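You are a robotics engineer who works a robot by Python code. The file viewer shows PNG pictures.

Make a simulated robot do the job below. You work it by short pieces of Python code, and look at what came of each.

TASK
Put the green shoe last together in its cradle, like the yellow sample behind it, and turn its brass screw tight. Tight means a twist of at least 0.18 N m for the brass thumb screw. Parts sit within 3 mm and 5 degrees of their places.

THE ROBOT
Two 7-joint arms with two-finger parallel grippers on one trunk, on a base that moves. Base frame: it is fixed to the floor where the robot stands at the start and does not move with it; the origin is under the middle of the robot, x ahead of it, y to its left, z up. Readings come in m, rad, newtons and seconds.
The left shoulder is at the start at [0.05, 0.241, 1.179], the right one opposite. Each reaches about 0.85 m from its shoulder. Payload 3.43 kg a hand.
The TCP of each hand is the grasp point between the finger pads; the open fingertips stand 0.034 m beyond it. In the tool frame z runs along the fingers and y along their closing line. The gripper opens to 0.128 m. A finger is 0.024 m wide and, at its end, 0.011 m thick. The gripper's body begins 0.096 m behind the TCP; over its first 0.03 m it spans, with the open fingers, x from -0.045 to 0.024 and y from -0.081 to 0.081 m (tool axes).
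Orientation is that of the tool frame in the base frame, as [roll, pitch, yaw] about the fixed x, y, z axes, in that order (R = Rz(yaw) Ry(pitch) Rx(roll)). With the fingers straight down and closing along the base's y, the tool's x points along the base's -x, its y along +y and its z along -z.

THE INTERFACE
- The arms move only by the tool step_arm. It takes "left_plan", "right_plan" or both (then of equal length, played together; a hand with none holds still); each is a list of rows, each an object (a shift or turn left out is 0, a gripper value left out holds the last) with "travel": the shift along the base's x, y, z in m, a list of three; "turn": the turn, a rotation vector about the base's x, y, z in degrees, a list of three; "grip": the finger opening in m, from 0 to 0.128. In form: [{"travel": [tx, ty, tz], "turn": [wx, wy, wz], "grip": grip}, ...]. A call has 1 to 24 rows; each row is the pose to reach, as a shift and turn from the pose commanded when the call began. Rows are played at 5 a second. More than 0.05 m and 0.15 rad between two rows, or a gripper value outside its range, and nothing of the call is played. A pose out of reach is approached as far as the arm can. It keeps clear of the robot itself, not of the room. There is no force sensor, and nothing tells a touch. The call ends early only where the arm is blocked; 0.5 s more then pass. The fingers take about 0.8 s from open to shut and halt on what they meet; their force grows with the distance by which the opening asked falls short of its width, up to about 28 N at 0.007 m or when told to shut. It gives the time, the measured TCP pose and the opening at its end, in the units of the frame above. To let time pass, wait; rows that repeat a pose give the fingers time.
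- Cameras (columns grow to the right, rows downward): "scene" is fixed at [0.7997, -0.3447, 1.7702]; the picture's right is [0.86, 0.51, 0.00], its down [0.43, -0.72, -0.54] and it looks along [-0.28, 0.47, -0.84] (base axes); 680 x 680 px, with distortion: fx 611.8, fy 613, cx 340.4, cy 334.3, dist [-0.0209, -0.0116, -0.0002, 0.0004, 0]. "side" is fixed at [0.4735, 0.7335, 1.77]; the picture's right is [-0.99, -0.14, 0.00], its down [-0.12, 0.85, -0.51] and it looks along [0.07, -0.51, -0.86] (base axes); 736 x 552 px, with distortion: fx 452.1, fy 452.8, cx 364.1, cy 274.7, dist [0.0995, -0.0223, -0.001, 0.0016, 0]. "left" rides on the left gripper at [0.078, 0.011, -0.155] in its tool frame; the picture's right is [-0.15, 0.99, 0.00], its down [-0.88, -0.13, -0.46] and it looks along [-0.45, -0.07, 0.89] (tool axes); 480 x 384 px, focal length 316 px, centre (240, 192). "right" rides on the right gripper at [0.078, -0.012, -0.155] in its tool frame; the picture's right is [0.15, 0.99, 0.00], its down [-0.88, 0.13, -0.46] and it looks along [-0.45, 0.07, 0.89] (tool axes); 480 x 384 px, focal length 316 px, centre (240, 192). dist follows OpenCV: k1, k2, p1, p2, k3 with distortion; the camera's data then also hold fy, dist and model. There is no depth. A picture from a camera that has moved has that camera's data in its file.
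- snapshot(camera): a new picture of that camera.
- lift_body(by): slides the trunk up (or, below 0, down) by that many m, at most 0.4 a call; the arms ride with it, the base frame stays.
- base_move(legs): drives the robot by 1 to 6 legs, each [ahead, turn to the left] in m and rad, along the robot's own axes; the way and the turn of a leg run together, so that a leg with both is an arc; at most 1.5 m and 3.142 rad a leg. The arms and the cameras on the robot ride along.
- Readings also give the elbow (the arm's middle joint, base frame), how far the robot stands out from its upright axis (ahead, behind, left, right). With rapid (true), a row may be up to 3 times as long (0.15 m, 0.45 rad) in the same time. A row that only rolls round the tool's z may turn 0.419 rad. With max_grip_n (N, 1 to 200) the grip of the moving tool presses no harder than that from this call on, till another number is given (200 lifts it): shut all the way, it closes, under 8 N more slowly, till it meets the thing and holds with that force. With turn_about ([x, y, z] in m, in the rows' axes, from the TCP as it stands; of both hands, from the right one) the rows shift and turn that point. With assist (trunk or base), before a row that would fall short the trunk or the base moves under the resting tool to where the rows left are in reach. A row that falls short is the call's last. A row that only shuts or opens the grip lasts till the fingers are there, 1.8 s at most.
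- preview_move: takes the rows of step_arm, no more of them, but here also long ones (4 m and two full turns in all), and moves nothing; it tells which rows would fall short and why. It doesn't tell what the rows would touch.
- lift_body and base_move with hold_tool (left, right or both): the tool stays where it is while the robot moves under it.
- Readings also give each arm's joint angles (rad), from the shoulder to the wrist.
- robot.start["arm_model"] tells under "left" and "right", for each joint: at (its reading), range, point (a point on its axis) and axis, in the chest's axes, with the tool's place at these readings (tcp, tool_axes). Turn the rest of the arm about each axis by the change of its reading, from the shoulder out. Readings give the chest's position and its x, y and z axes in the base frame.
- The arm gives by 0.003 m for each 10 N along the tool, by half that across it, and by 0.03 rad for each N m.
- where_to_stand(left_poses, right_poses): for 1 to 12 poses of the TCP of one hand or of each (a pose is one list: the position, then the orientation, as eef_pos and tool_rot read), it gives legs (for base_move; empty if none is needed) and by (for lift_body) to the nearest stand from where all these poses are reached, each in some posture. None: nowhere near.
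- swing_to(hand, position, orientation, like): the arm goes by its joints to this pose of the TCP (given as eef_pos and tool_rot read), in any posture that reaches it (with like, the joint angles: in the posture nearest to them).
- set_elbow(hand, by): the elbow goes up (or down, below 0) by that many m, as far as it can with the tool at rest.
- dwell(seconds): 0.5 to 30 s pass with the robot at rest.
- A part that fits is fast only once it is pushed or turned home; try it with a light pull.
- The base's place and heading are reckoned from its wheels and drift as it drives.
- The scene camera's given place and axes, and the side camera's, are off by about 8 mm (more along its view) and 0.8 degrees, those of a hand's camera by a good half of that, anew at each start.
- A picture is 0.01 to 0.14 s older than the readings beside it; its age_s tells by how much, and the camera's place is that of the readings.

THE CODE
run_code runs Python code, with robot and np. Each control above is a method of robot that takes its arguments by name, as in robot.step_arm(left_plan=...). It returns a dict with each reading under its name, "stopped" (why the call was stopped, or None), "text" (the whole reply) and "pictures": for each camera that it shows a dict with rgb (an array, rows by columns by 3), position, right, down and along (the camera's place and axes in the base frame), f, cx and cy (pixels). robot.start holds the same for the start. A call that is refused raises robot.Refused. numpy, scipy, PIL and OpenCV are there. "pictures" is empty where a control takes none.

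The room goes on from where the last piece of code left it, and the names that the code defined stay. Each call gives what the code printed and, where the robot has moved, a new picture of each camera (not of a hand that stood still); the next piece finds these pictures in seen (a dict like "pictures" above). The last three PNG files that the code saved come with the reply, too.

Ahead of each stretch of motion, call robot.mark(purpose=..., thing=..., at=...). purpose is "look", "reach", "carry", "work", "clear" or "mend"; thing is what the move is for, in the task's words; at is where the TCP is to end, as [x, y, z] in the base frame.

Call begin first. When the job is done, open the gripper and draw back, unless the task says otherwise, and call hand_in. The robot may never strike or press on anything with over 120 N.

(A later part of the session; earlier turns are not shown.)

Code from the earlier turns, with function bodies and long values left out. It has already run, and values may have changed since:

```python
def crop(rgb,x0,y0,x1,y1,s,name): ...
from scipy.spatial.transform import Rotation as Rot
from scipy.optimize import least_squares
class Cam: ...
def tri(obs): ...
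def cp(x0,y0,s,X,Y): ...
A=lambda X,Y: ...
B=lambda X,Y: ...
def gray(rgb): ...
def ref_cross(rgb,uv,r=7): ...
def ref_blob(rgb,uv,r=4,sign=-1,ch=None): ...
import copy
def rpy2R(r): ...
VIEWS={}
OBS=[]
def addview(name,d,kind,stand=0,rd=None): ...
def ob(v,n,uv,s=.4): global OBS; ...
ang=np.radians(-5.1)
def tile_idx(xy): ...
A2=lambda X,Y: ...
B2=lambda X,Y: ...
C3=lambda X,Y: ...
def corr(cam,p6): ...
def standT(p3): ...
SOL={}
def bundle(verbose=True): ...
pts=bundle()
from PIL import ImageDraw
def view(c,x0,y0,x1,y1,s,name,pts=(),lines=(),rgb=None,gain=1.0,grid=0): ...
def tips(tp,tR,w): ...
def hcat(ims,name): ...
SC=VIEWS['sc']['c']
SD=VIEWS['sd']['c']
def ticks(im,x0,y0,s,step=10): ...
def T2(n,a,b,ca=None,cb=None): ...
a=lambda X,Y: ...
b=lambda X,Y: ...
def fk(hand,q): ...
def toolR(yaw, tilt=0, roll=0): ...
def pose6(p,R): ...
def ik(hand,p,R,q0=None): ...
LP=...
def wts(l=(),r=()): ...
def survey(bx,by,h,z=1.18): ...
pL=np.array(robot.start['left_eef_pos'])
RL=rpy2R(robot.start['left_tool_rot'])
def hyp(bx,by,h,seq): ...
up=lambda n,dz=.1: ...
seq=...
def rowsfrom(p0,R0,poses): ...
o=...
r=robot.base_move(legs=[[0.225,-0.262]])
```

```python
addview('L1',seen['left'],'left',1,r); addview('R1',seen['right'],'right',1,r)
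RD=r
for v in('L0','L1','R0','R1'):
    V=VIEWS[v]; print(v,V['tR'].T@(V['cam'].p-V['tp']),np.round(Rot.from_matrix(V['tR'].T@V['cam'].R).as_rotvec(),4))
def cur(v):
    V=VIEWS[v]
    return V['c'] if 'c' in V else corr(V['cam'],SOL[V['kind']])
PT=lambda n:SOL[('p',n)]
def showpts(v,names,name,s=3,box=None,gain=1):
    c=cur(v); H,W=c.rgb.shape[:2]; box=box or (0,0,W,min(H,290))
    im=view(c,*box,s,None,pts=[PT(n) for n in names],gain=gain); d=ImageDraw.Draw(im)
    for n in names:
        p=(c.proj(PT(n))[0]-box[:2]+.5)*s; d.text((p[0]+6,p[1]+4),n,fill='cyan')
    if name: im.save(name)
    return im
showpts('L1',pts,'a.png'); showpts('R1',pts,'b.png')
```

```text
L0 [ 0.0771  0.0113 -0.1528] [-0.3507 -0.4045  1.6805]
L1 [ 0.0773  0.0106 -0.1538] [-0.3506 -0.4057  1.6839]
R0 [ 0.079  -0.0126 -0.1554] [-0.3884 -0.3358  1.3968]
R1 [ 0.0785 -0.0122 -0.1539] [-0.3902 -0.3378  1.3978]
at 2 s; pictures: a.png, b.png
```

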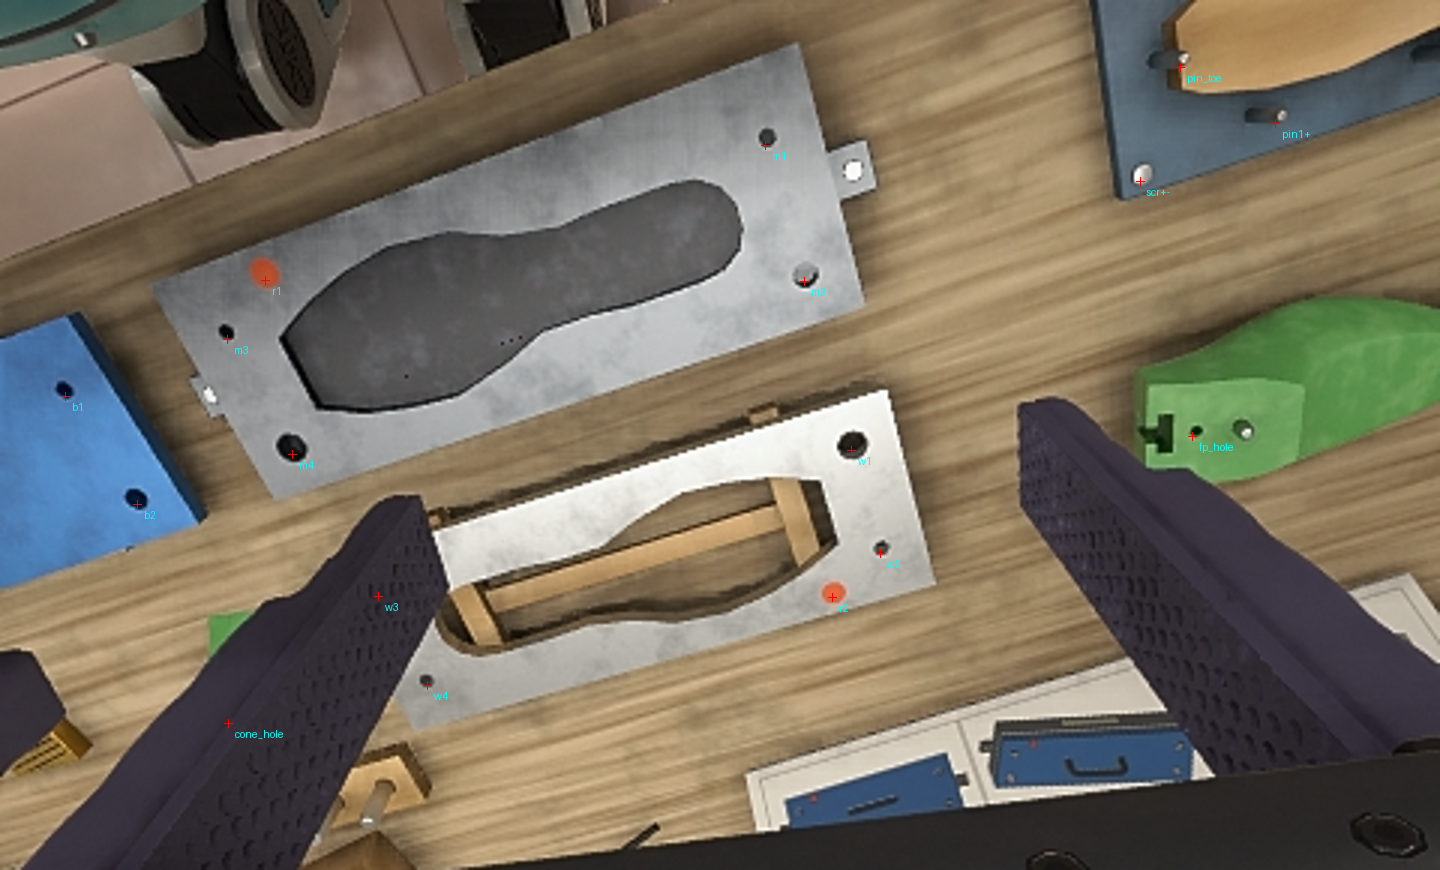

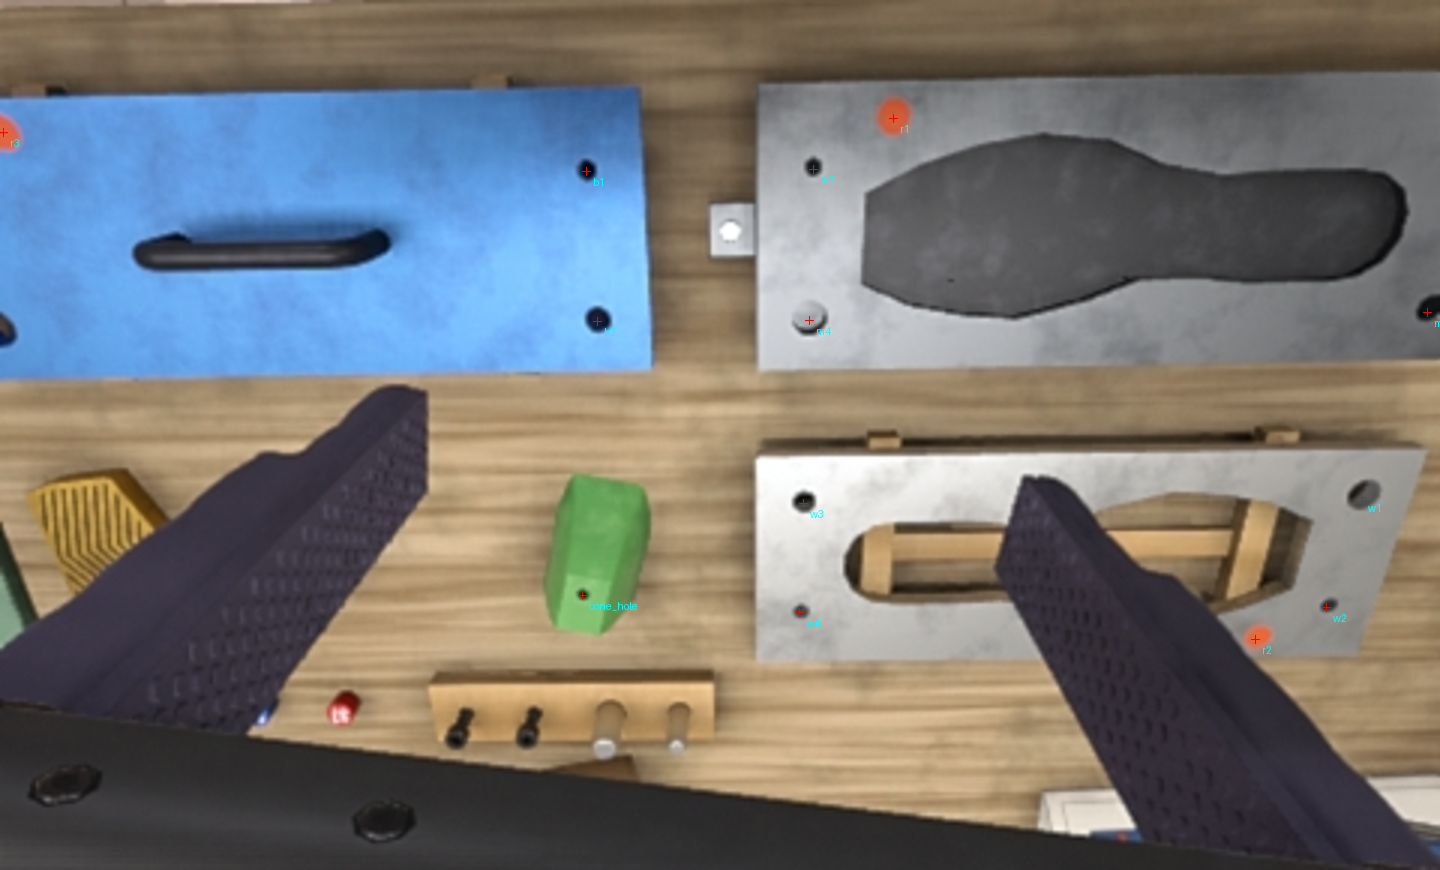

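```python
for a_,b_ in(('L0','R0'),('L1','R1')):
    ca,cb=VIEWS[a_]['cam'],VIEWS[b_]['cam']
    print(ca.p,cb.p,ca.R.T@(cb.p-ca.p),np.linalg.norm(cb.p-ca.p),Rot.from_matrix(ca.R.T@cb.R).as_rotvec())
    print('   tool',VIEWS[a_]['tR'].T@(VIEWS[b_]['tp']-VIEWS[a_]['tp']))
for n,uv in dict(m1=(767,138),m3=(226,332),m4=(291,447),b1=(64,390),b2=(136,498),w1=(852,444),w2=(881,548),w4=(427,681),fp_hole=(1196,431)).items():
    ob('L1',n,ref_blob(VIEWS['L1']['cam'].rgb,C3(*uv),7.5 if n in('m4','w1') else (3.5 if n=='fp_hole' else 5.5)),.3)
for n,uv in dict(r1=(264,272),r2=(833,592)).items(): ob('L1',n,ref_blob(VIEWS['L1']['cam'].rgb,C3(*uv),9,1,[1,0,-1]),.2)
for n,uv in {'m2':(805,275),'scr+-':(1142,175),'pin1+':(1281,115),'pin_toe':(1184,58)}.items(): ob('L1',n,C3(*uv),.5)
for n,uv in dict(m3=(813,167),b1=(587,170),b2=(598,319),w3=(804,501),w2=(1329,605),w4=(801,611),cone_hole=(583,595)).items():
    ob('R1',n,ref_blob(VIEWS['R1']['cam'].rgb,C3(*uv),(3.5 if n=='cone_hole' else 6)),.3)
for n,uv in dict(r1=(894,116),r2=(1258,637)).items(): ob('R1',n,ref_blob(VIEWS['R1']['cam'].rgb,C3(*uv),9,1,[1,0,-1]),.2)
for n,uv in {'m4':(810,317),'w1':(1364,493),'m2':(1428,310)}.items(): ob('R1',n,C3(*uv),.5)
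LINKS=[]  # extra residual functions f(pt)->array
def bundle(verbose=True,vs=(.0006,.0010)):
    cnt={}
    for o in OBS: cnt[o[1]]=cnt.get(o[1],0)+1
    obs=[o for o in OBS if isinstance(o[1],tuple) or cnt[o[1]]>1]
    pts=sorted({o[1] for o in obs if not isinstance(o[1],tuple)})
    hv=[v for v in VIEWS if VIEWS[v]['kind'] in('left','right') and any(o[0]==v for o in obs)]
    idx={}; x0=[]; sig=[]
    def add(n,v,s):
        v=SOL.get(n,v); idx[n]=slice(len(x0),len(x0)+len(v)); x0.extend(v); sig.extend(s)
    for k in('scene','side'): add(k,[0]*6,[.006,.006,.009]+[np.radians(.6)]*3)
    for k in('left','right'): add(k,[0]*6,[.0035,.0035,.005]+[np.radians(.35)]*3)
    for v in hv: add(('v',v),[0]*6,[vs[0]]*3+[vs[1]]*3)
    add('grid',[.205,.195,ang,.33],[np.inf]*4); add('stand',[0,0,0],[.01,.01,.02])
    for n in pts: add(('p',n),tri([(cur(o[0]),o[2]) for o in obs if o[1]==n])[0],[np.inf]*3)
    x0=np.array(x0,float); sig=np.array(sig); m=np.isfinite(sig)
    byv={v:[o for o in obs if o[0]==v] for v in VIEWS}
    UV={v:np.array([o[2] for o in os_]) for v,os_ in byv.items()}; SG={v:np.array([o[3] for o in os_])[:,None] for v,os_ in byv.items() if os_}
    def cams(x,v):
        V=VIEWS[v]; c=V['cam']
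        if v in hv: c=corr(c,x[idx[('v',v)]])
        c=corr(c,x[idx[V['kind']]])
        if V['stand']==0:
            R,t=standT(x[idx['stand']]); c.p=R@c.p+t; c.R=R@c.R
        return c
    def pt(x,n):
        if isinstance(n,tuple):
            gx,gy,a,p=x[idx['grid']]; return np.array([gx+p*(n[1]*np.cos(a)-n[2]*np.sin(a)),gy+p*(n[1]*np.sin(a)+n[2]*np.cos(a)),0])
        return x[idx[('p',n)]]
    def f(x):
        r=[]
        for v,os_ in byv.items():
            if not os_: continue
            uv=cams(x,v).proj([pt(x,o[1]) for o in os_]); r.append(((uv-UV[v])/SG[v]).ravel())
        for L in LINKS: r.append(np.atleast_1d(L(lambda n:pt(x,n),lambda k:x[idx[k]])))
        r.append(x[m]/sig[m]); return np.concatenate(r)
    s=least_squares(f,x0,loss='soft_l1',f_scale=2,x_scale='jac',max_nfev=30); x=s.x
    for n in idx: SOL[n]=x[idx[n]].copy()
    for v in VIEWS: VIEWS[v]['c']=cams(x,v)
    global SC,SD,COV,IDX
    SC=VIEWS['sc']['c']; SD=VIEWS['sd']['c']; COV=np.linalg.inv(s.jac.T@s.jac); IDX=idx
    sdv=np.sqrt(np.diag(COV))
    if verbose:
        for k in('scene','side','left','right'): print(k,np.round(SOL[k][:3]*1e3,1),np.round(np.degrees(SOL[k][3:]),2),'+-',np.round(sdv[idx[k]][:3]*1e3,1),np.round(np.degrees(sdv[idx[k]][3:]),2))
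        print('stand',SOL['stand'],'cost',s.cost,len(obs))
        for v in hv: print('  ',v,np.round(SOL[('v',v)]*1e3,1))
        for o in obs:
            e=VIEWS[o[0]]['c'].proj(pt(x,o[1]))[0]-o[2]
            if np.linalg.norm(e)/o[3]>2.5: print('  out',o[0],o[1],np.round(e,2))
    return pts
pts=bundle()
for n in pts: print(n,PT(n))
```

```text
[0.1859 0.2748 1.3208] [ 0.2261 -0.0272  1.2847] [-0.2929  0.0578  0.0705] 0.30679512707994566 [ 0.0023  0.1345 -0.2601]
   tool [-0.0421 -0.2775  0.0393]
[0.4735 0.1922 1.322 ] [ 0.4382 -0.1098  1.2846] [-0.2919  0.059   0.0717] 0.30634759669369044 [-0.0005  0.1329 -0.2632]
   tool [-0.0422 -0.2785  0.0373]
scene [3.1 6.9 2.3] [-0.45  0.91  0.45] +- [3.4 2.6 4.4] [0.03 0.12 0.18]
side [ 4.9  2.4 13.1] [-0.05 -0.38 -0.25] +- [3.3 2.6 4.5] [0.07 0.11 0.18]
left [-0.9 -0.7 -3.5] [-0.22 -0.03  0.34] +- [2.4 2.3 3.3] [0.1  0.11 0.19]
right [ 1.7  2.9 -3.9] [-0.44 -0.29 -0.3 ] +- [2.4 2.4 3.2] [0.1  0.11 0.18]
stand [-0.002   0.0003  0.0008] cost 36.412561110566806 128
   L0 [ 0.  -0.2 -0.3  0.3 -0.   1. ]
   R0 [-0.1  0.3  0.1 -0.6 -0.1 -0.6]
   L1 [-0.   0.2  0.2 -0.4  0.  -0.8]
   R1 [ 0.1 -0.2 -0.1  0.4 -0.   0.5]
b1 [ 0.4654 -0.1723  0.8454]
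b2 [ 0.529  -0.178   0.8455]
cone_hole [ 0.6612 -0.2051  0.8654]
fp_hole [0.7021 0.3494 0.8773]
m1 [0.4984 0.2047 0.8499]
m2 [0.5621 0.1992 0.8495]
m3 [ 0.4738 -0.0753  0.8496]
m4 [ 0.5374 -0.0806  0.8499]
pin1+ [0.5793 0.4169 0.8591]
pin1- [0.5039 0.4252 0.8594]
pin2+ [0.5841 0.4909 0.8754]
pin2- [0.5048 0.4988 0.875 ]
pin_toe [0.5395 0.38   0.8631]
r1 [ 0.4579 -0.0408  0.8496]
r2 [0.7338 0.1513 0.8462]
r3 [ 0.4248 -0.4182  0.845 ]
scr++ [0.6075 0.6242 0.8345]
scr+- [0.5854 0.3645 0.8342]
scr-+ [0.5086 0.6329 0.8342]
scr-- [0.4859 0.3731 0.8339]
thimble [0.6927 0.5648 0.8892]
w1 [0.6542 0.1913 0.8456]
w2 [0.7177 0.1858 0.8458]
w3 [ 0.6298 -0.0888  0.8456]
w4 [ 0.6934 -0.0947  0.8458]
at 2 s; pictures: none, as the robot has not moved
```

```python
from scipy.spatial.transform import Slerp
MOUNT={'left':(np.array([.0778,.0112,-.1545]),None),'right':(np.array([.0782,-.012,-.1547]),None)}
MOUNTR={'left':Rot.from_matrix([VIEWS[v]['tR'].T@VIEWS[v]['cam'].R for v in('L0','L1')]).mean().as_matrix(),
        'right':Rot.from_matrix([VIEWS[v]['tR'].T@VIEWS[v]['cam'].R for v in('R0','R1')]).mean().as_matrix()}
def meas(r,hand='left'): return np.array(r[hand+'_eef_pos']),rpy2R(r[hand+'_tool_rot'])
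CMD={h:meas(RD,h) for h in('left','right')}
def path(p0,R0,wps,vmax=.04,wmax=.13,ease=True,blend=True,nmin=1):
    # wps: list of (p,R[,grip]); returns poses along a rounded polyline
    Ps=[np.array(p0)]+[np.array(w[0],float) for w in wps]; Rs=[R0]+[w[1] for w in wps]
    dense=[];cost=[0]
    for i in range(len(wps)):
        dv=Rot.from_matrix(Rs[i+1]@Rs[i].T).as_rotvec()
        c=max(np.linalg.norm(Ps[i+1]-Ps[i])/vmax,np.linalg.norm(dv)/wmax,1e-3); cost.append(cost[-1]+c)
    cost=np.array(cost); tot=cost[-1]
    def at(s):
        i=min(np.searchsorted(cost,s,side='right')-1,len(wps)-1); t=(s-cost[i])/(cost[i+1]-cost[i])
        dv=Rot.from_matrix(Rs[i+1]@Rs[i].T).as_rotvec()
        return Ps[i]+t*(Ps[i+1]-Ps[i]),Rot.from_rotvec(dv*t).as_matrix()@Rs[i]
    n=max(nmin,int(np.ceil(tot+(1.0 if ease and tot>1.5 else 0))))
    w=np.ones(n)
    if ease and n>2: w[0]=w[-1]=.5
    S=np.cumsum(w)/w.sum()*tot
    return [at(min(s,tot)) for s in S]
LOG=[]
def play(poses,hand='left',grips=None,other=None,show=True,**kw):
    global RD
    i=0
    while i<len(poses):
        n=len(poses)-i; k=n if n<=24 else min(24,(n+1)//2 if n<=48 else 24)
        ch=[(p[0],p[1],(grips[i+j] if grips is not None else None)) for j,p in enumerate(poses[i:i+k])]
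        args={hand+'_plan':rowsfrom(*CMD[hand],ch)}
        oh='right' if hand=='left' else 'left'
        if other is not None: args[oh+'_plan']=rowsfrom(*CMD[oh],other[i:i+k])
        RD=robot.step_arm(**args,**kw)
        CMD[hand]=(np.array(ch[-1][0]),ch[-1][1])
        if other is not None: CMD[oh]=(np.array(other[i+k-1][0]),other[i+k-1][1])
        p,R=meas(RD,hand); e=p-CMD[hand][0]; er=Rot.from_matrix(R@CMD[hand][1].T).as_rotvec()
        LOG.append((CMD[hand],RD))
        if show: print('t',RD['time'],'pos',p,'err mm',np.round(e*1e3,1),'mrad',np.round(er*1e3,1),'grip',RD[hand+'_gripper_width'],'stopped',RD['stopped'],'q',RD[hand+'_joint angles'],'chest',RD['chest position'])
        if RD['stopped']: print(RD['text']); return RD
        i+=k
    return RD
def prev(poses,hand='left'):
    k=max(1,int(np.ceil(len(poses)/24))); ps=poses[::-1][::k][::-1]
    t=robot.preview_move(**{hand+'_plan':rowsfrom(*CMD[hand],ps)})['text']; print(t); return 'every row' in t
Rg=toolR(-102.5,-10.5)
pg=np.array([0.7165,0.410,0.862])
ph=pg-0.10*Rg[:,2]
ps=path(*CMD['left'],[(ph,Rg)])
print(len(ps))
if prev(ps):
    robot.mark(purpose='reach',thing='green shoe last forepart',at=list(map(float,pg)))
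    r=play(ps); print(r['pictures'].keys())
```

```text
14
every row is in reach
t 5.4 pos [0.7118 0.3931 0.9591] err mm [-0.8  0.9 -1.2] mrad [-0.9  1.8  3.3] grip 0.128 stopped None q [-0.138, 1.909, -0.091, 1.838, -1.477, 1.321, -1.25] chest [0.2253, -0.0286, 1.1793]
dict_keys([])
at 5 s; pictures: scene, left, side
```

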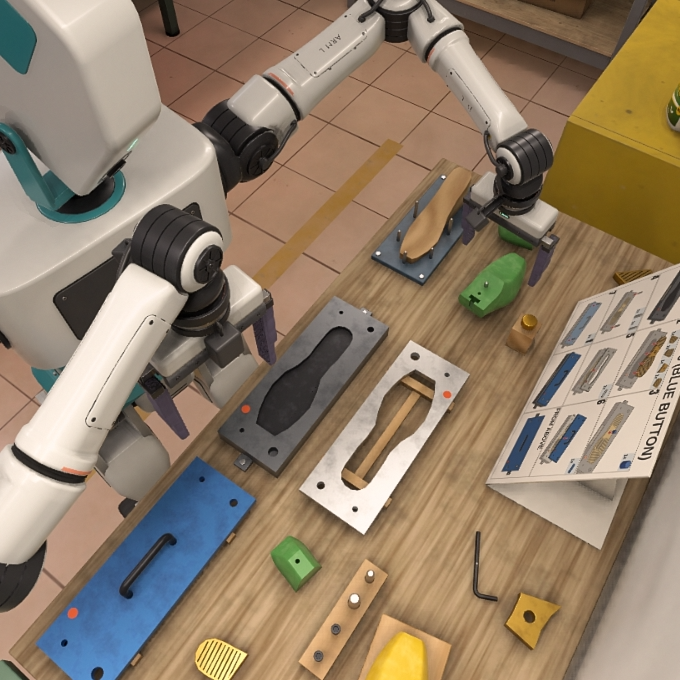

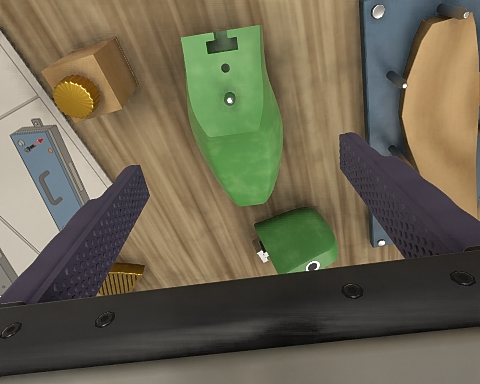

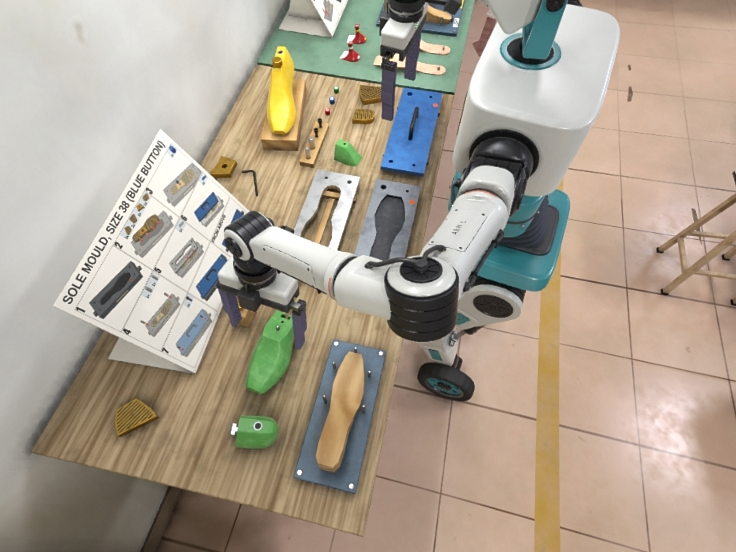

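```python
def fuse(v):
    V=VIEWS[v]; h=V['kind']; c=V['cam']; V.setdefault('raw',(c.p.copy(),c.R.copy(),V['tp'].copy(),V['tR'].copy()))
    cp_,cR,tp,tR=V['raw']
    R=Rot.from_matrix([tR,cR@MOUNTR[h].T]).mean().as_matrix()
    p=(tp+cp_-R@MOUNT[h][0])/2
    V['tp'],V['tR']=p,R; c.p=p+R@MOUNT[h][0]; c.R=R@MOUNTR[h]
def grab(name,hand='left'):
    addview(name,seen[hand],hand,1,RD); fuse(name); VIEWS[name]['cmd']=CMD[hand]; VIEWS[name]['w']=RD[hand+'_gripper_width']
    VIEWS[name]['scene']=seen['scene']['rgb']; VIEWS[name]['side']=seen['side']['rgb']
    V=VIEWS[name]
    print(name,'fused-cmd',np.round((V['tp']-CMD[hand][0])*1e3,1),np.round(Rot.from_matrix(V['tR']@CMD[hand][1].T).as_rotvec()*1e3,1))
for v in('L0','L1','R0','R1'): fuse(v)
grab('L2')
showpts('L2',['fp_hole'],'a.png',7,(160,15,310,215))
showpts('L2',pts,'b.png',5,(230,0,480,285))
showpts('L2',[],'c.png',9,(35,30,145,130)) if 0 else view(cur('L2'),35,30,145,130,9,'c.png')
```

```text
L2 fused-cmd [-0.8  0.9 -1.3] [-0.8  0.8  3.4]
at 5 s; pictures: a.png, b.png, c.png
```

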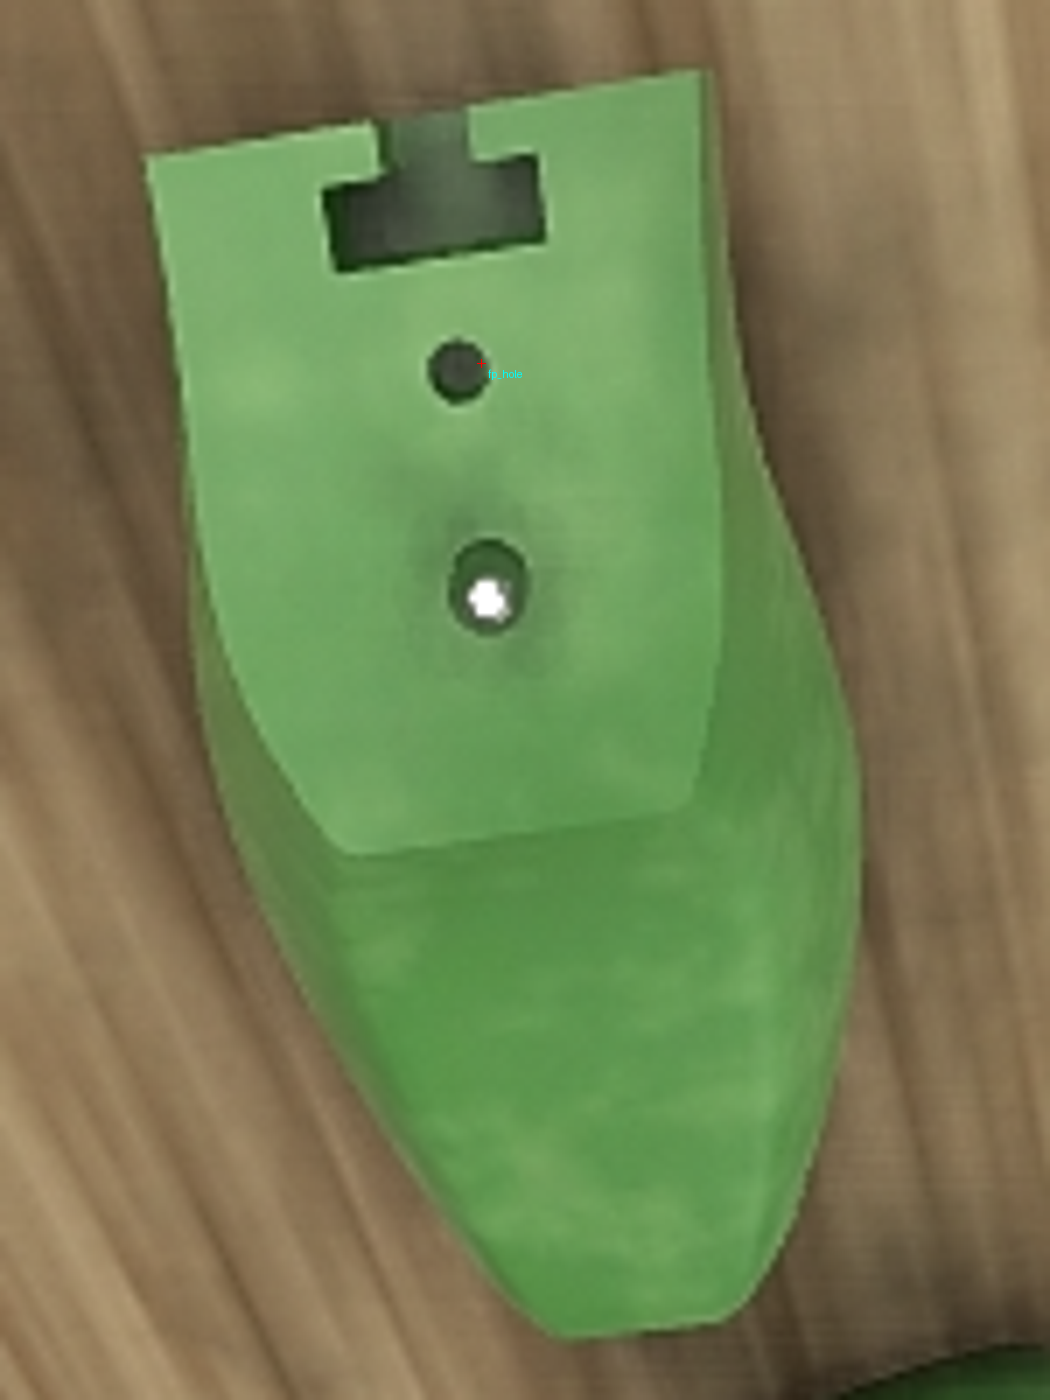

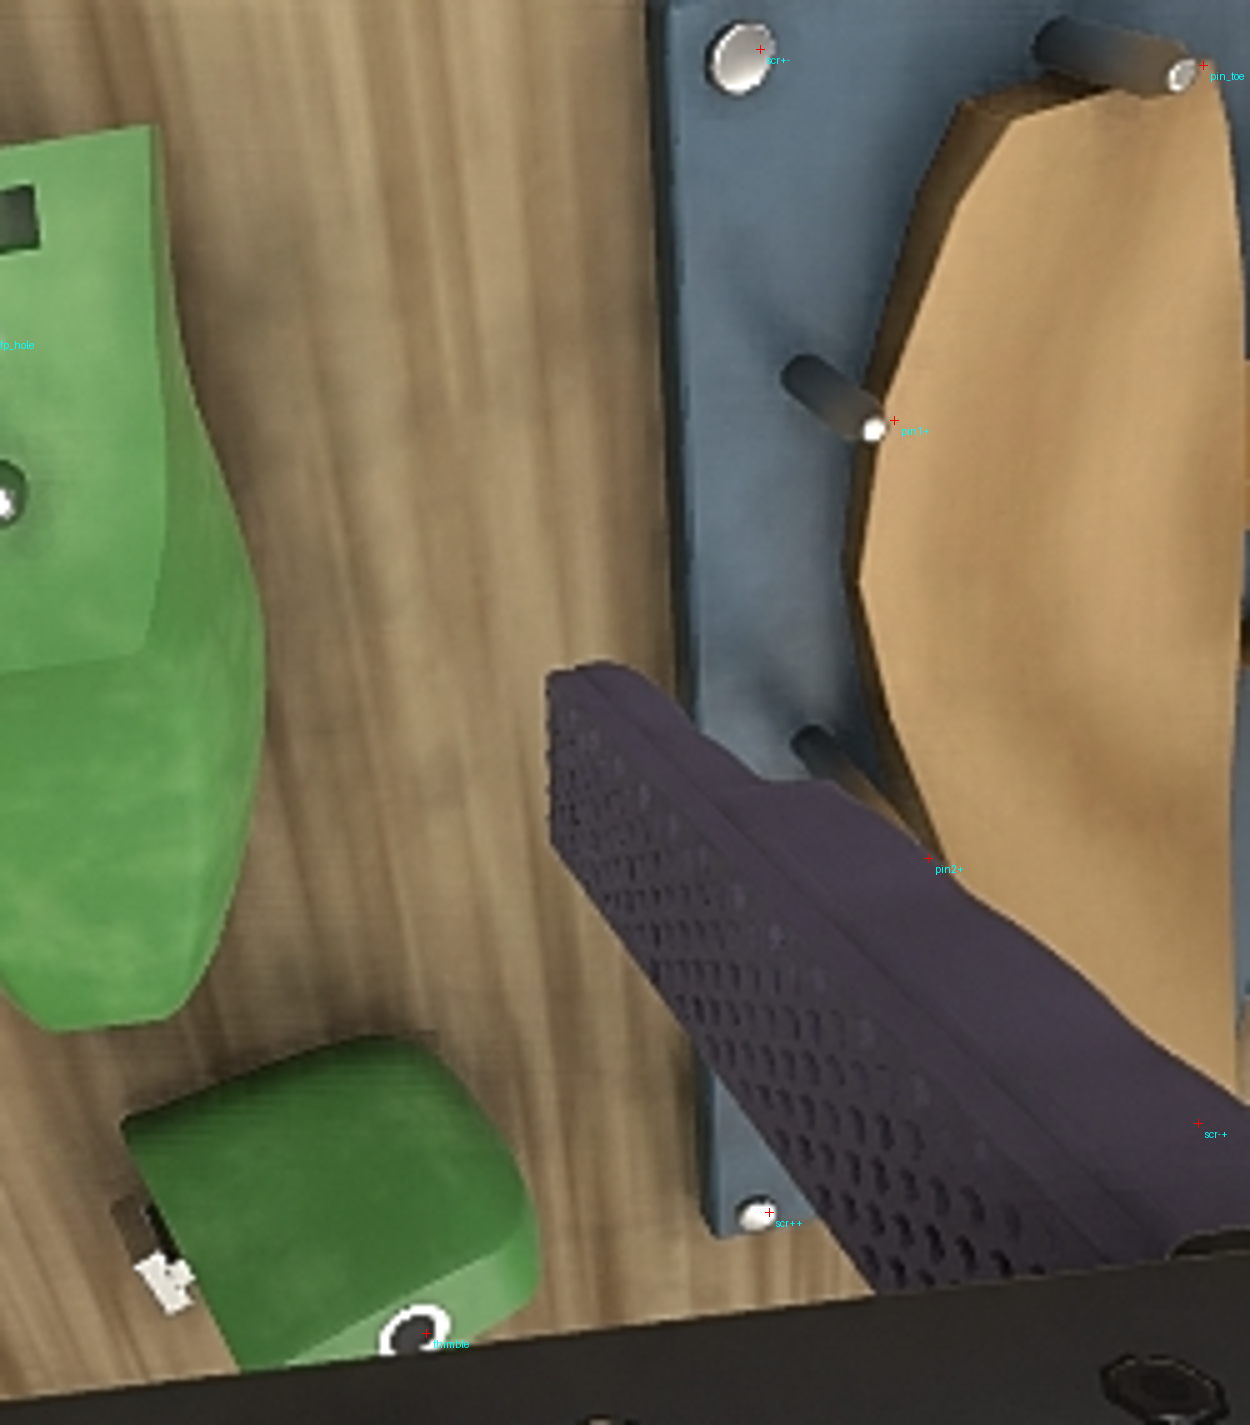

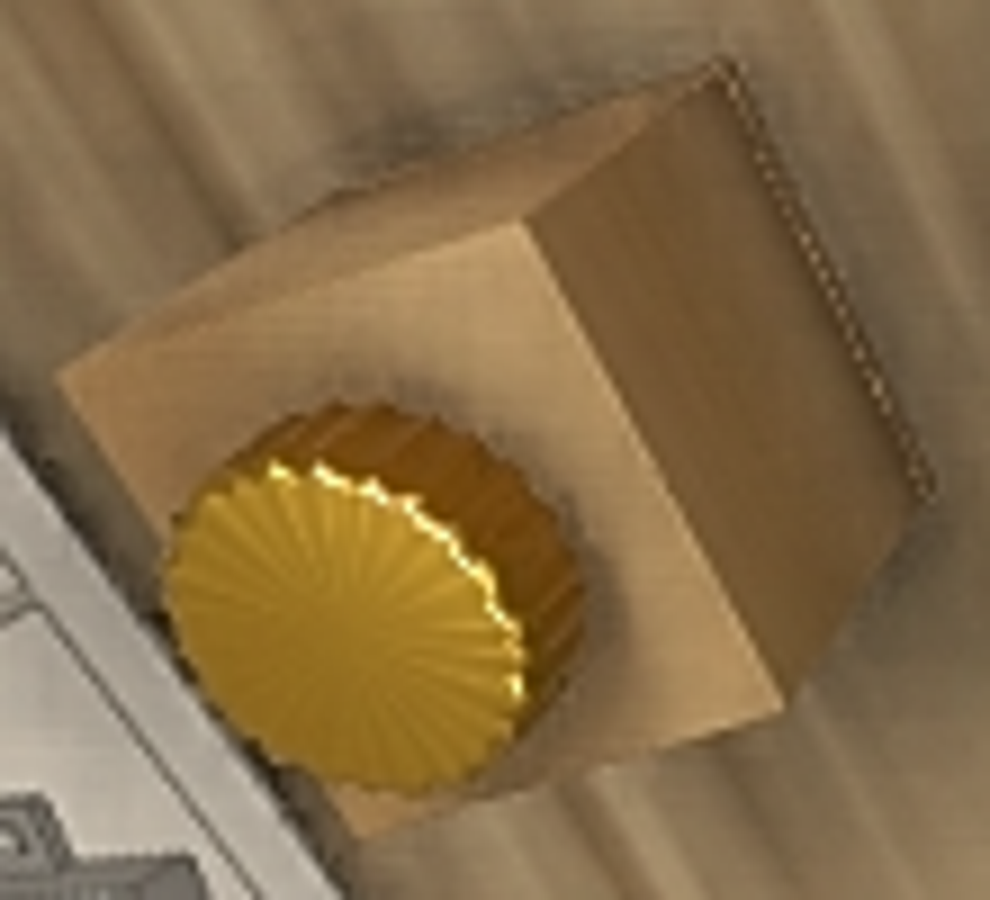

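```python
a=lambda X,Y:cp(160,15,7,X,Y); b=lambda X,Y:cp(230,0,5,X,Y); c=lambda X,Y:cp(35,30,9,X,Y)
ob('L2','fp_hole',ref_blob(cur('L2').rgb,a(459,372),8),.2)
for n,uv in {'scr+-':b(742,58),'pin_toe':b(1183,74),'pin1+':b(874,429),'scr++':b(758,1215),'thimble':b(414,1334)}.items(): ob('L2',n,uv,.35)
sa=lambda X,Y:cp(452,245,10,X,Y); sb=lambda X,Y:cp(240,305,10,X-800,Y)
for n,(u1,u2,u3) in {'fb+':(sa(316,650),sb(1166,48),a(145,157)),'fb-':(sa(84,491),sb(1382,125),a(700,70)),'dowel':(sa(346,376),sb(1177,213),a(488,598))}.items():
    ob('sc',n,u1,.5); ob('sd',n,u2,.5); ob('L2',n,u3,.3)
sa=lambda X,Y:cp(498,305,12,X,Y); sb=lambda X,Y:cp(222,290,14,X-576,Y)
for n,(u1,u2,u3) in {'knob':(sa(382,180),sb(797,192),c(343,632)),'blk--':(sa(172,280),sb(985,152),c(522,221)),'blk-b':(sa(85,475),sb(1062,318),c(728,62)),'blk++':(sa(525,230),sb(660,335),c(362,838))}.items():
    ob('sc',n,u1,.5); ob('sd',n,u2,.5); ob('L2',n,u3,.35)
pts=bundle()
for n in ['fb+','fb-','fp_hole','dowel','knob','blk--','blk-b','blk++','pin_toe','pin1+','scr+-','thimble']: print(n,PT(n))
V=VIEWS['L2']; tl=tips(V['tp'],V['tR'],.128)
hcat([view(cur('L2'),110,150,170,215,11,None,lines=tl,gain=1.4),view(cur('L2'),325,120,385,185,11,None,lines=tl,gain=1.4)],'a.png')
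view(cur('L1'),365,85,480,170,10,'b.png')
```

```text
scene [3.9 6.4 1.4] [-0.44  0.95  0.52] +- [3.3 1.4 4. ] [0.02 0.11 0.16]
side [ 2.9  2.8 11.1] [-0.05 -0.35 -0.18] +- [1.7 2.2 3.1] [0.06 0.11 0.16]
left [ 0.7  0.3 -3.5] [-0.22 -0.04  0.38] +- [0.9 1.5 2.1] [0.09 0.11 0.17]
right [ 2.6  4.1 -4.3] [-0.41 -0.31 -0.25] +- [1.5 1.9 2.4] [0.1  0.11 0.17]
stand [-0.0021  0.0002  0.0017] cost 40.487188512218594 155
   L0 [ 0.2 -0.3 -0.   0.2  0.1  0.8]
   R0 [-0.2  0.2 -0.1 -0.4 -0.2 -0.6]
   L1 [-0.2  0.2  0.1 -0.3 -0.4 -0.3]
   R1 [ 0.3 -0.1  0.1  0.2  0.   0.5]
   L2 [ 0.1  0.1 -0.1 -0.   0.3 -0.2]
fb+ [0.7234 0.3231 0.8744]
fb- [0.6728 0.3349 0.8744]
fp_hole [0.7034 0.3507 0.8777]
dowel [0.7071 0.3676 0.8921]
knob [0.803  0.3286 0.8941]
blk-- [0.7819 0.3112 0.8757]
blk-b [0.7822 0.3114 0.821 ]
blk++ [0.8245 0.347  0.8752]
pin_toe [0.5406 0.3815 0.8636]
pin1+ [0.5808 0.4187 0.8591]
scr+- [0.5866 0.366  0.8347]
thimble [0.6942 0.5664 0.8892]
at 5 s; pictures: a.png, b.png
```

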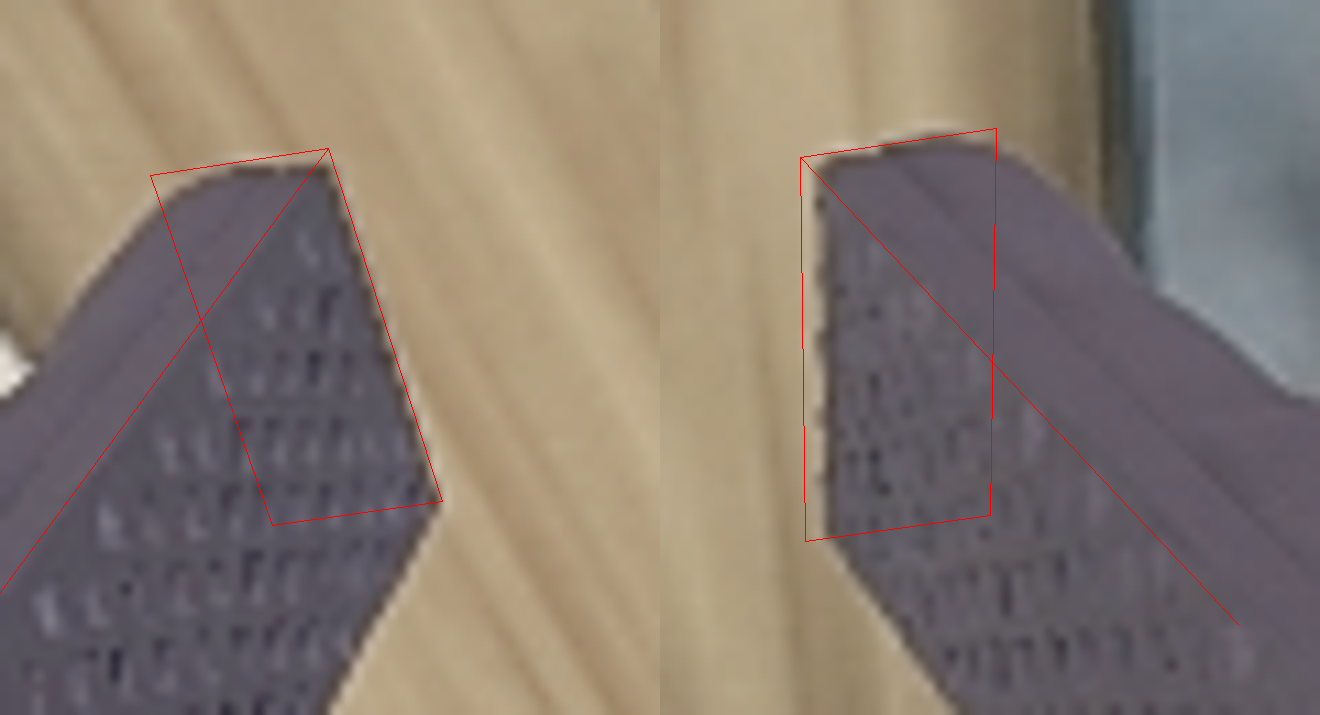

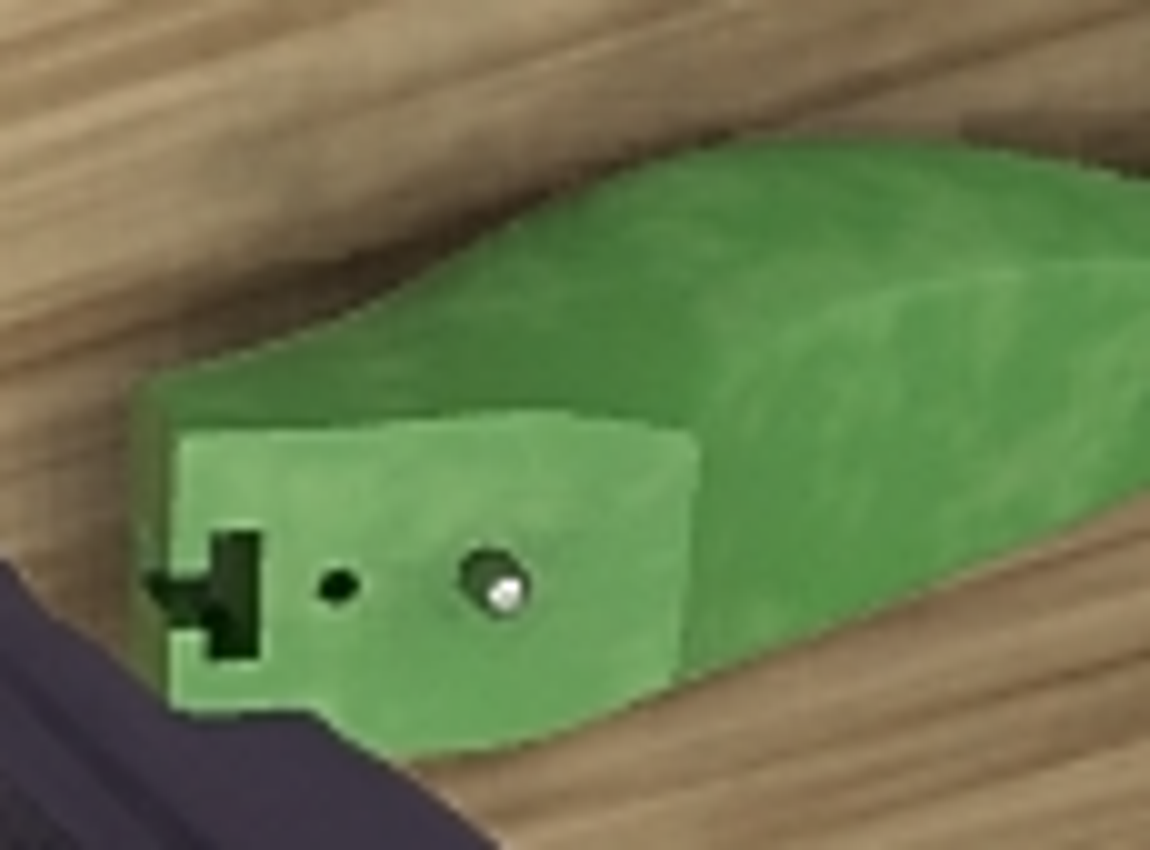

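```python
tipuv=np.array([cp(110,150,11,326,168),cp(110,150,11,434,503),cp(325,120,11,817-660,170),cp(325,120,11,828-660,535)])
tipX=np.array([[.0117,-.064,.034],[-.0117,-.064,.034],[.0117,.064,.034],[-.0117,.064,.034]])
mcam=copy.copy(VIEWS['L2']['cam']); mcam.p=MOUNT['left'][0]; mcam.R=MOUNTR['left']
def toolcam(): return corr(mcam,SOL['left'])
LINKS=[lambda pt,par:((corr(mcam,par('left')).proj(tipX)-tipuv)/.9).ravel()]
l1=lambda X,Y:cp(365,85,10,X,Y); a=lambda X,Y:cp(160,15,7,X,Y)
ob('L1','fb-',l1(177,434),.35); ob('L1','dowel',l1(506,591),.4)
for n,(u1,u2) in {'slF-':(l1(263,530),a(548,242)),'slF+':(l1(260,661),a(335,275)),'slB-':(l1(209,532),a(538,153)),'slB+':(l1(206,660),a(320,188)),'ff-':(l1(700,434),a(692,806))}.items():
    ob('L1',n,u1,.35 if n!='ff-' else .7); ob('L2',n,u2,.3 if n!='ff-' else .7)
ob('sd','ff-',cp(240,305,10,1192-800,367),.6); ob('sd','ff+',cp(240,305,10,1030-800,297),.6); ob('sc','ff+',cp(452,245,10,519,374),.6); ob('L2','ff+',a(337,857),.7)
pts=bundle()
flat=np.array([PT(n) for n in['fb+','fb-','fp_hole','slF+','slF-','slB+','slB-','ff+','ff-']]); print(flat)
cen=flat.mean(0); nrm=np.linalg.svd(flat-cen)[2][2]; nrm*=np.sign(nrm[2]); print('normal',nrm,(flat-cen)@nrm)
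def onplane(c,uv,p0,n):
    d=c.ray(uv); return c.p+d*(((p0-c.p)@n)/(d@n))[:,None]
c2=cur('L2')
E=onplane(c2,[a(145,157),a(700,70),a(372,120),a(468,106),a(459,372),a(488,577)],cen,nrm)
ey=E[1]-E[0]; ey/=np.linalg.norm(ey); ex=np.cross(ey,nrm); FR=np.c_[ex,ey,nrm]; FO=(E[2]+E[3])/2
print('FP frame: x to toe',FR,FO,'yaw',np.degrees(np.arctan2(ex[1],ex[0])),'pitch',np.degrees(np.arcsin(ex[2])),'roll',np.degrees(np.arcsin(ey[2])))
loc=lambda X:(np.atleast_2d(X)-FO)@FR
print('flat pts mm\n',loc(E)*1e3)
print('slot\n',loc(onplane(c2,[a(548,242),a(335,275),a(538,153),a(320,188),a(471,162),a(381,177)],cen,nrm))*1e3)
print('outline\n',loc(onplane(c2,[a(692,806),a(337,857),a(722,560),a(200,540),a(429,372),a(489,372),a(448,585),a(528,585)],cen,nrm))*1e3)
print('dowel top',loc(PT('dowel'))*1e3)
for z in(-.03,-.04,-.05):
    print(z,loc(onplane(c2,[a(862,820),a(850,720),a(850,1000),a(192,640),a(205,750),a(235,850),a(555,1338),a(735,1318)],FO+nrm*z,nrm))[:,:2].T*1e3)
```

```text
scene [3.7 7.1 3.2] [-0.44  0.96  0.53] +- [2.3 1.2 2. ] [0.02 0.08 0.13]
side [ 2.9  3.6 12.9] [-0.04 -0.35 -0.18] +- [1.5 1.5 1.6] [0.06 0.09 0.12]
left [ 0.4 -0.2 -2. ] [-0.22 -0.03  0.4 ] +- [0.4 0.5 0.8] [0.09 0.09 0.12]
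right [ 2.8  3.5 -2.9] [-0.42 -0.3  -0.24] +- [1.1 1.2 1.2] [0.09 0.09 0.13]
stand [-0.0018  0.0003  0.0018] cost 44.46640781338627 171
   L0 [ 0.2 -0.3 -0.   0.1  0.   0.7]
   R0 [-0.3  0.2 -0.2 -0.4 -0.2 -0.6]
   L1 [ 0.   0.2  0.1 -0.3 -0.2 -0.2]
   R1 [ 0.4 -0.1  0.1  0.2  0.1  0.5]
   L2 [ 0.1 -0.1 -0.4  0.2  0.3 -0.3]
[[0.7235 0.3231 0.8732]
 [0.673  0.335  0.8729]
 [0.7035 0.3507 0.8766]
 [0.7109 0.3383 0.8764]
 [0.6911 0.3431 0.8755]
 [0.7095 0.3315 0.8729]
 [0.6893 0.336  0.8735]
 [0.7334 0.3893 0.8866]
 [0.6965 0.3988 0.8854]]
normal [-0.0568 -0.1833  0.9814] [-0.      0.0004 -0.0006  0.0011  0.0004 -0.0011 -0.0002  0.0004 -0.0004]
FP frame: x to toe [[ 0.2235 -0.973  -0.0568]
 [ 0.9557  0.2302 -0.1833]
 [ 0.1914 -0.0134  0.9814]] [0.6983 0.329  0.8729] yaw 76.83734322178903 pitch 11.036036705372963 roll -0.7653272380831052
flat pts mm
 [[  0.0724 -25.8875   0.    ]
 [  0.0724  26.0409   0.    ]
 [ -0.0426  -4.4835   0.    ]
 [  0.0426   4.4835   0.    ]
 [ 22.5726   0.0186   0.    ]
 [ 42.0552  -0.1553  -0.    ]]
slot
 [[ 12.3958  10.1821  -0.    ]
 [ 12.4183 -10.2804   0.    ]
 [  4.7855  10.3253  -0.    ]
 [  4.8757 -10.2964  -0.    ]
 [  4.6677   4.0311   0.    ]
 [  4.7503  -4.4888   0.    ]]
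outline
 [[ 68.3775  17.6011   0.    ]
 [ 68.4547 -20.5248   0.    ]
 [ 43.7377  23.4219   0.    ]
 [ 34.4433 -28.0752   0.    ]
 [ 22.1668  -2.8582  -0.    ]
 [ 22.9785   2.8968   0.    ]
 [ 42.2609  -4.2728   0.    ]
 [ 43.4023   3.7245   0.    ]]
dowel top [[42.4495 -0.0207  9.5446]]
-0.03 [[ 81.5535  69.3436 104.255   49.3147  62.0251  74.3993 146.5584 147.103 ]
 [ 38.8396  38.3728  35.5679 -36.117  -37.3118 -36.2877  -7.5889  16.671 ]]
-0.04 [[ 84.5803  71.8997 108.1571  51.0986  64.299   77.1503 152.0915 152.6571]
 [ 40.0073  39.5225  36.6096 -37.8392 -39.0801 -38.0165  -8.2112  16.9841]]
-0.05 [[ 87.6072  74.4558 112.0592  52.8825  66.573   79.9013 157.6246 158.2112]
 [ 41.1751  40.6723  37.6512 -39.5613 -40.8483 -39.7452  -8.8335  17.2971]]
at 5 s; pictures: none, as the robot has not moved
```

```python
BIAS=[np.array([-.0007,.0007,-.0009]),np.array([-.0006,.0008,.0026])]
def unb(p,R): return (np.array(p)-BIAS[0],Rot.from_rotvec(-BIAS[1]).as_matrix()@R)
def snap(name,fixed=True):
    o=robot.snapshot(camera='left'); d=o['pictures']['left']
    rd=o if 'left_eef_pos' in o else RD
    addview(name,d,'left',1,rd); fuse(name); V=VIEWS[name]; V['cmd']=CMD['left']; V['w']=rd['left_gripper_width']
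    if fixed:
        for k in('scene','side'): V[k]=robot.snapshot(camera=k)['pictures'][k]['rgb']
    print(name,'fused-cmd',np.round((V['tp']-CMD['left'][0])*1e3,1),np.round(Rot.from_matrix(V['tR']@CMD['left'][1].T).as_rotvec()*1e3,1))
Rg=toolR(76.84-180,-11.0,0)
print(Rg[:,2],-nrm)
Rg=toolR(76.84-180,-11.0,0.4) if abs(toolR(76.84-180,-11.0,0.4)[:,2]@nrm)>abs(Rg[:,2]@nrm) else toolR(76.84-180,-11.0,-0.4)
print(Rg[:,2])
pg=FO+FR@np.array([.076,.0007,-.024]); print(pg,pg+.034*Rg[:,2])
ps=path(*CMD['left'],[unb(pg-.04*Rg[:,2],Rg),unb(pg,Rg)],vmax=.02)
if prev(ps):
    robot.mark(purpose='reach',thing='green shoe last forepart',at=list(map(float,pg)))
    play(ps,grips=[.102]*len(ps))
    snap('L3')
    play([CMD['left']],grips=[0.0])
```

```text
[ 0.0434  0.1858 -0.9816] [ 0.0568  0.1833 -0.9814]
[ 0.0502  0.1842 -0.9816]
[0.7159 0.4062 0.8639] [0.7176 0.4125 0.8305]
every row is in reach
t 7.0 pos [0.7169 0.4063 0.8645] err mm [ 0.3  0.8 -0.3] mrad [ 1.2 -0.2  6. ] grip 0.1023 stopped None q [-0.511, 1.84, 0.037, 1.777, -1.628, 1.103, -1.206] chest [0.2254, -0.0286, 1.1793]
L3 fused-cmd [ 0.1  0.  -0.6] [ 0.6 -0.7  5.6]
t 8.1 pos [0.7164 0.406  0.8645] err mm [-0.2  0.5 -0.3] mrad [-0.7  0.2 -1. ] grip 0.0815 stopped None q [-0.504, 1.836, 0.031, 1.778, -1.63, 1.105, -1.213] chest [0.2254, -0.0286, 1.1793]
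at 8 s; pictures: scene, left, side
```

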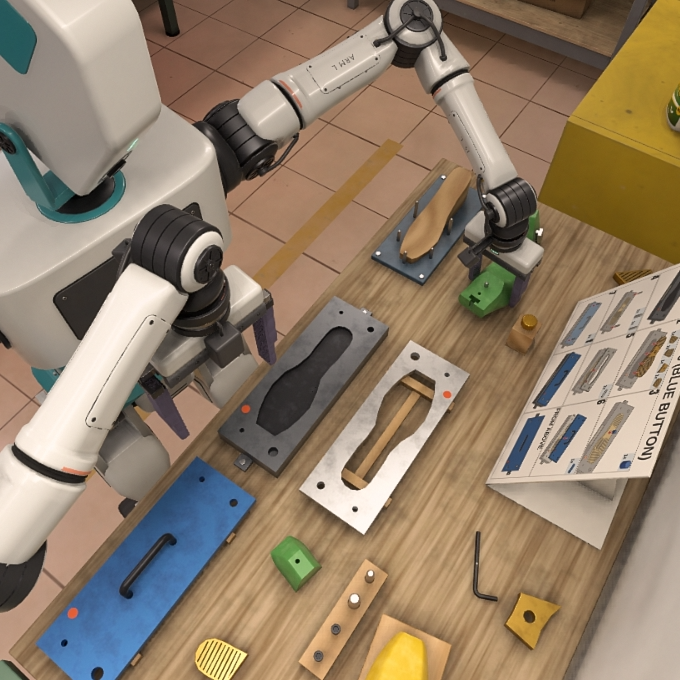

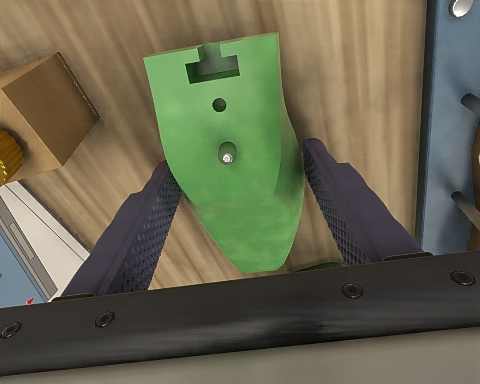

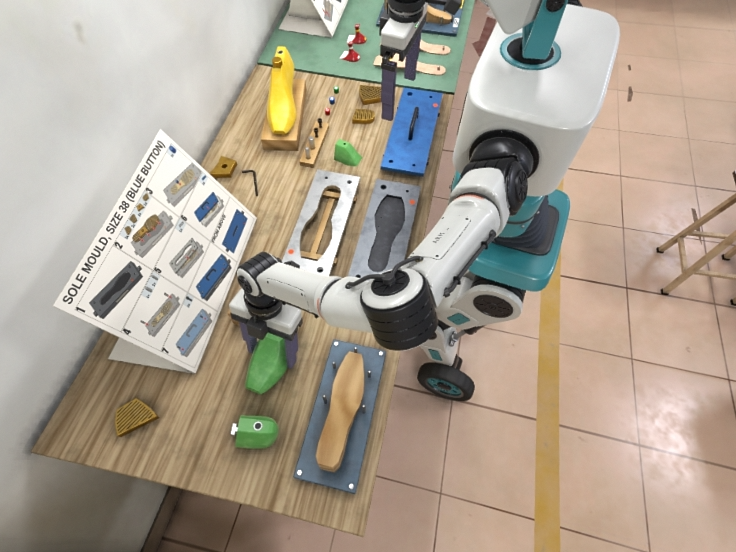

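```python
grab('L4')
view(cur('L3'),130,20,320,280,5,'a.png'); view(cur('L4'),130,20,320,280,5,'b.png')
hcat([view(cur('L3'),400,0,480,260,4,None),view(cur('L3'),0,40,110,200,6,None)],'c.png')
```

```text
L4 fused-cmd [ 0.2 -0.2 -0.7] [-0.7 -1.1 -0.7]
at 8 s; pictures: a.png, b.png, c.png
```

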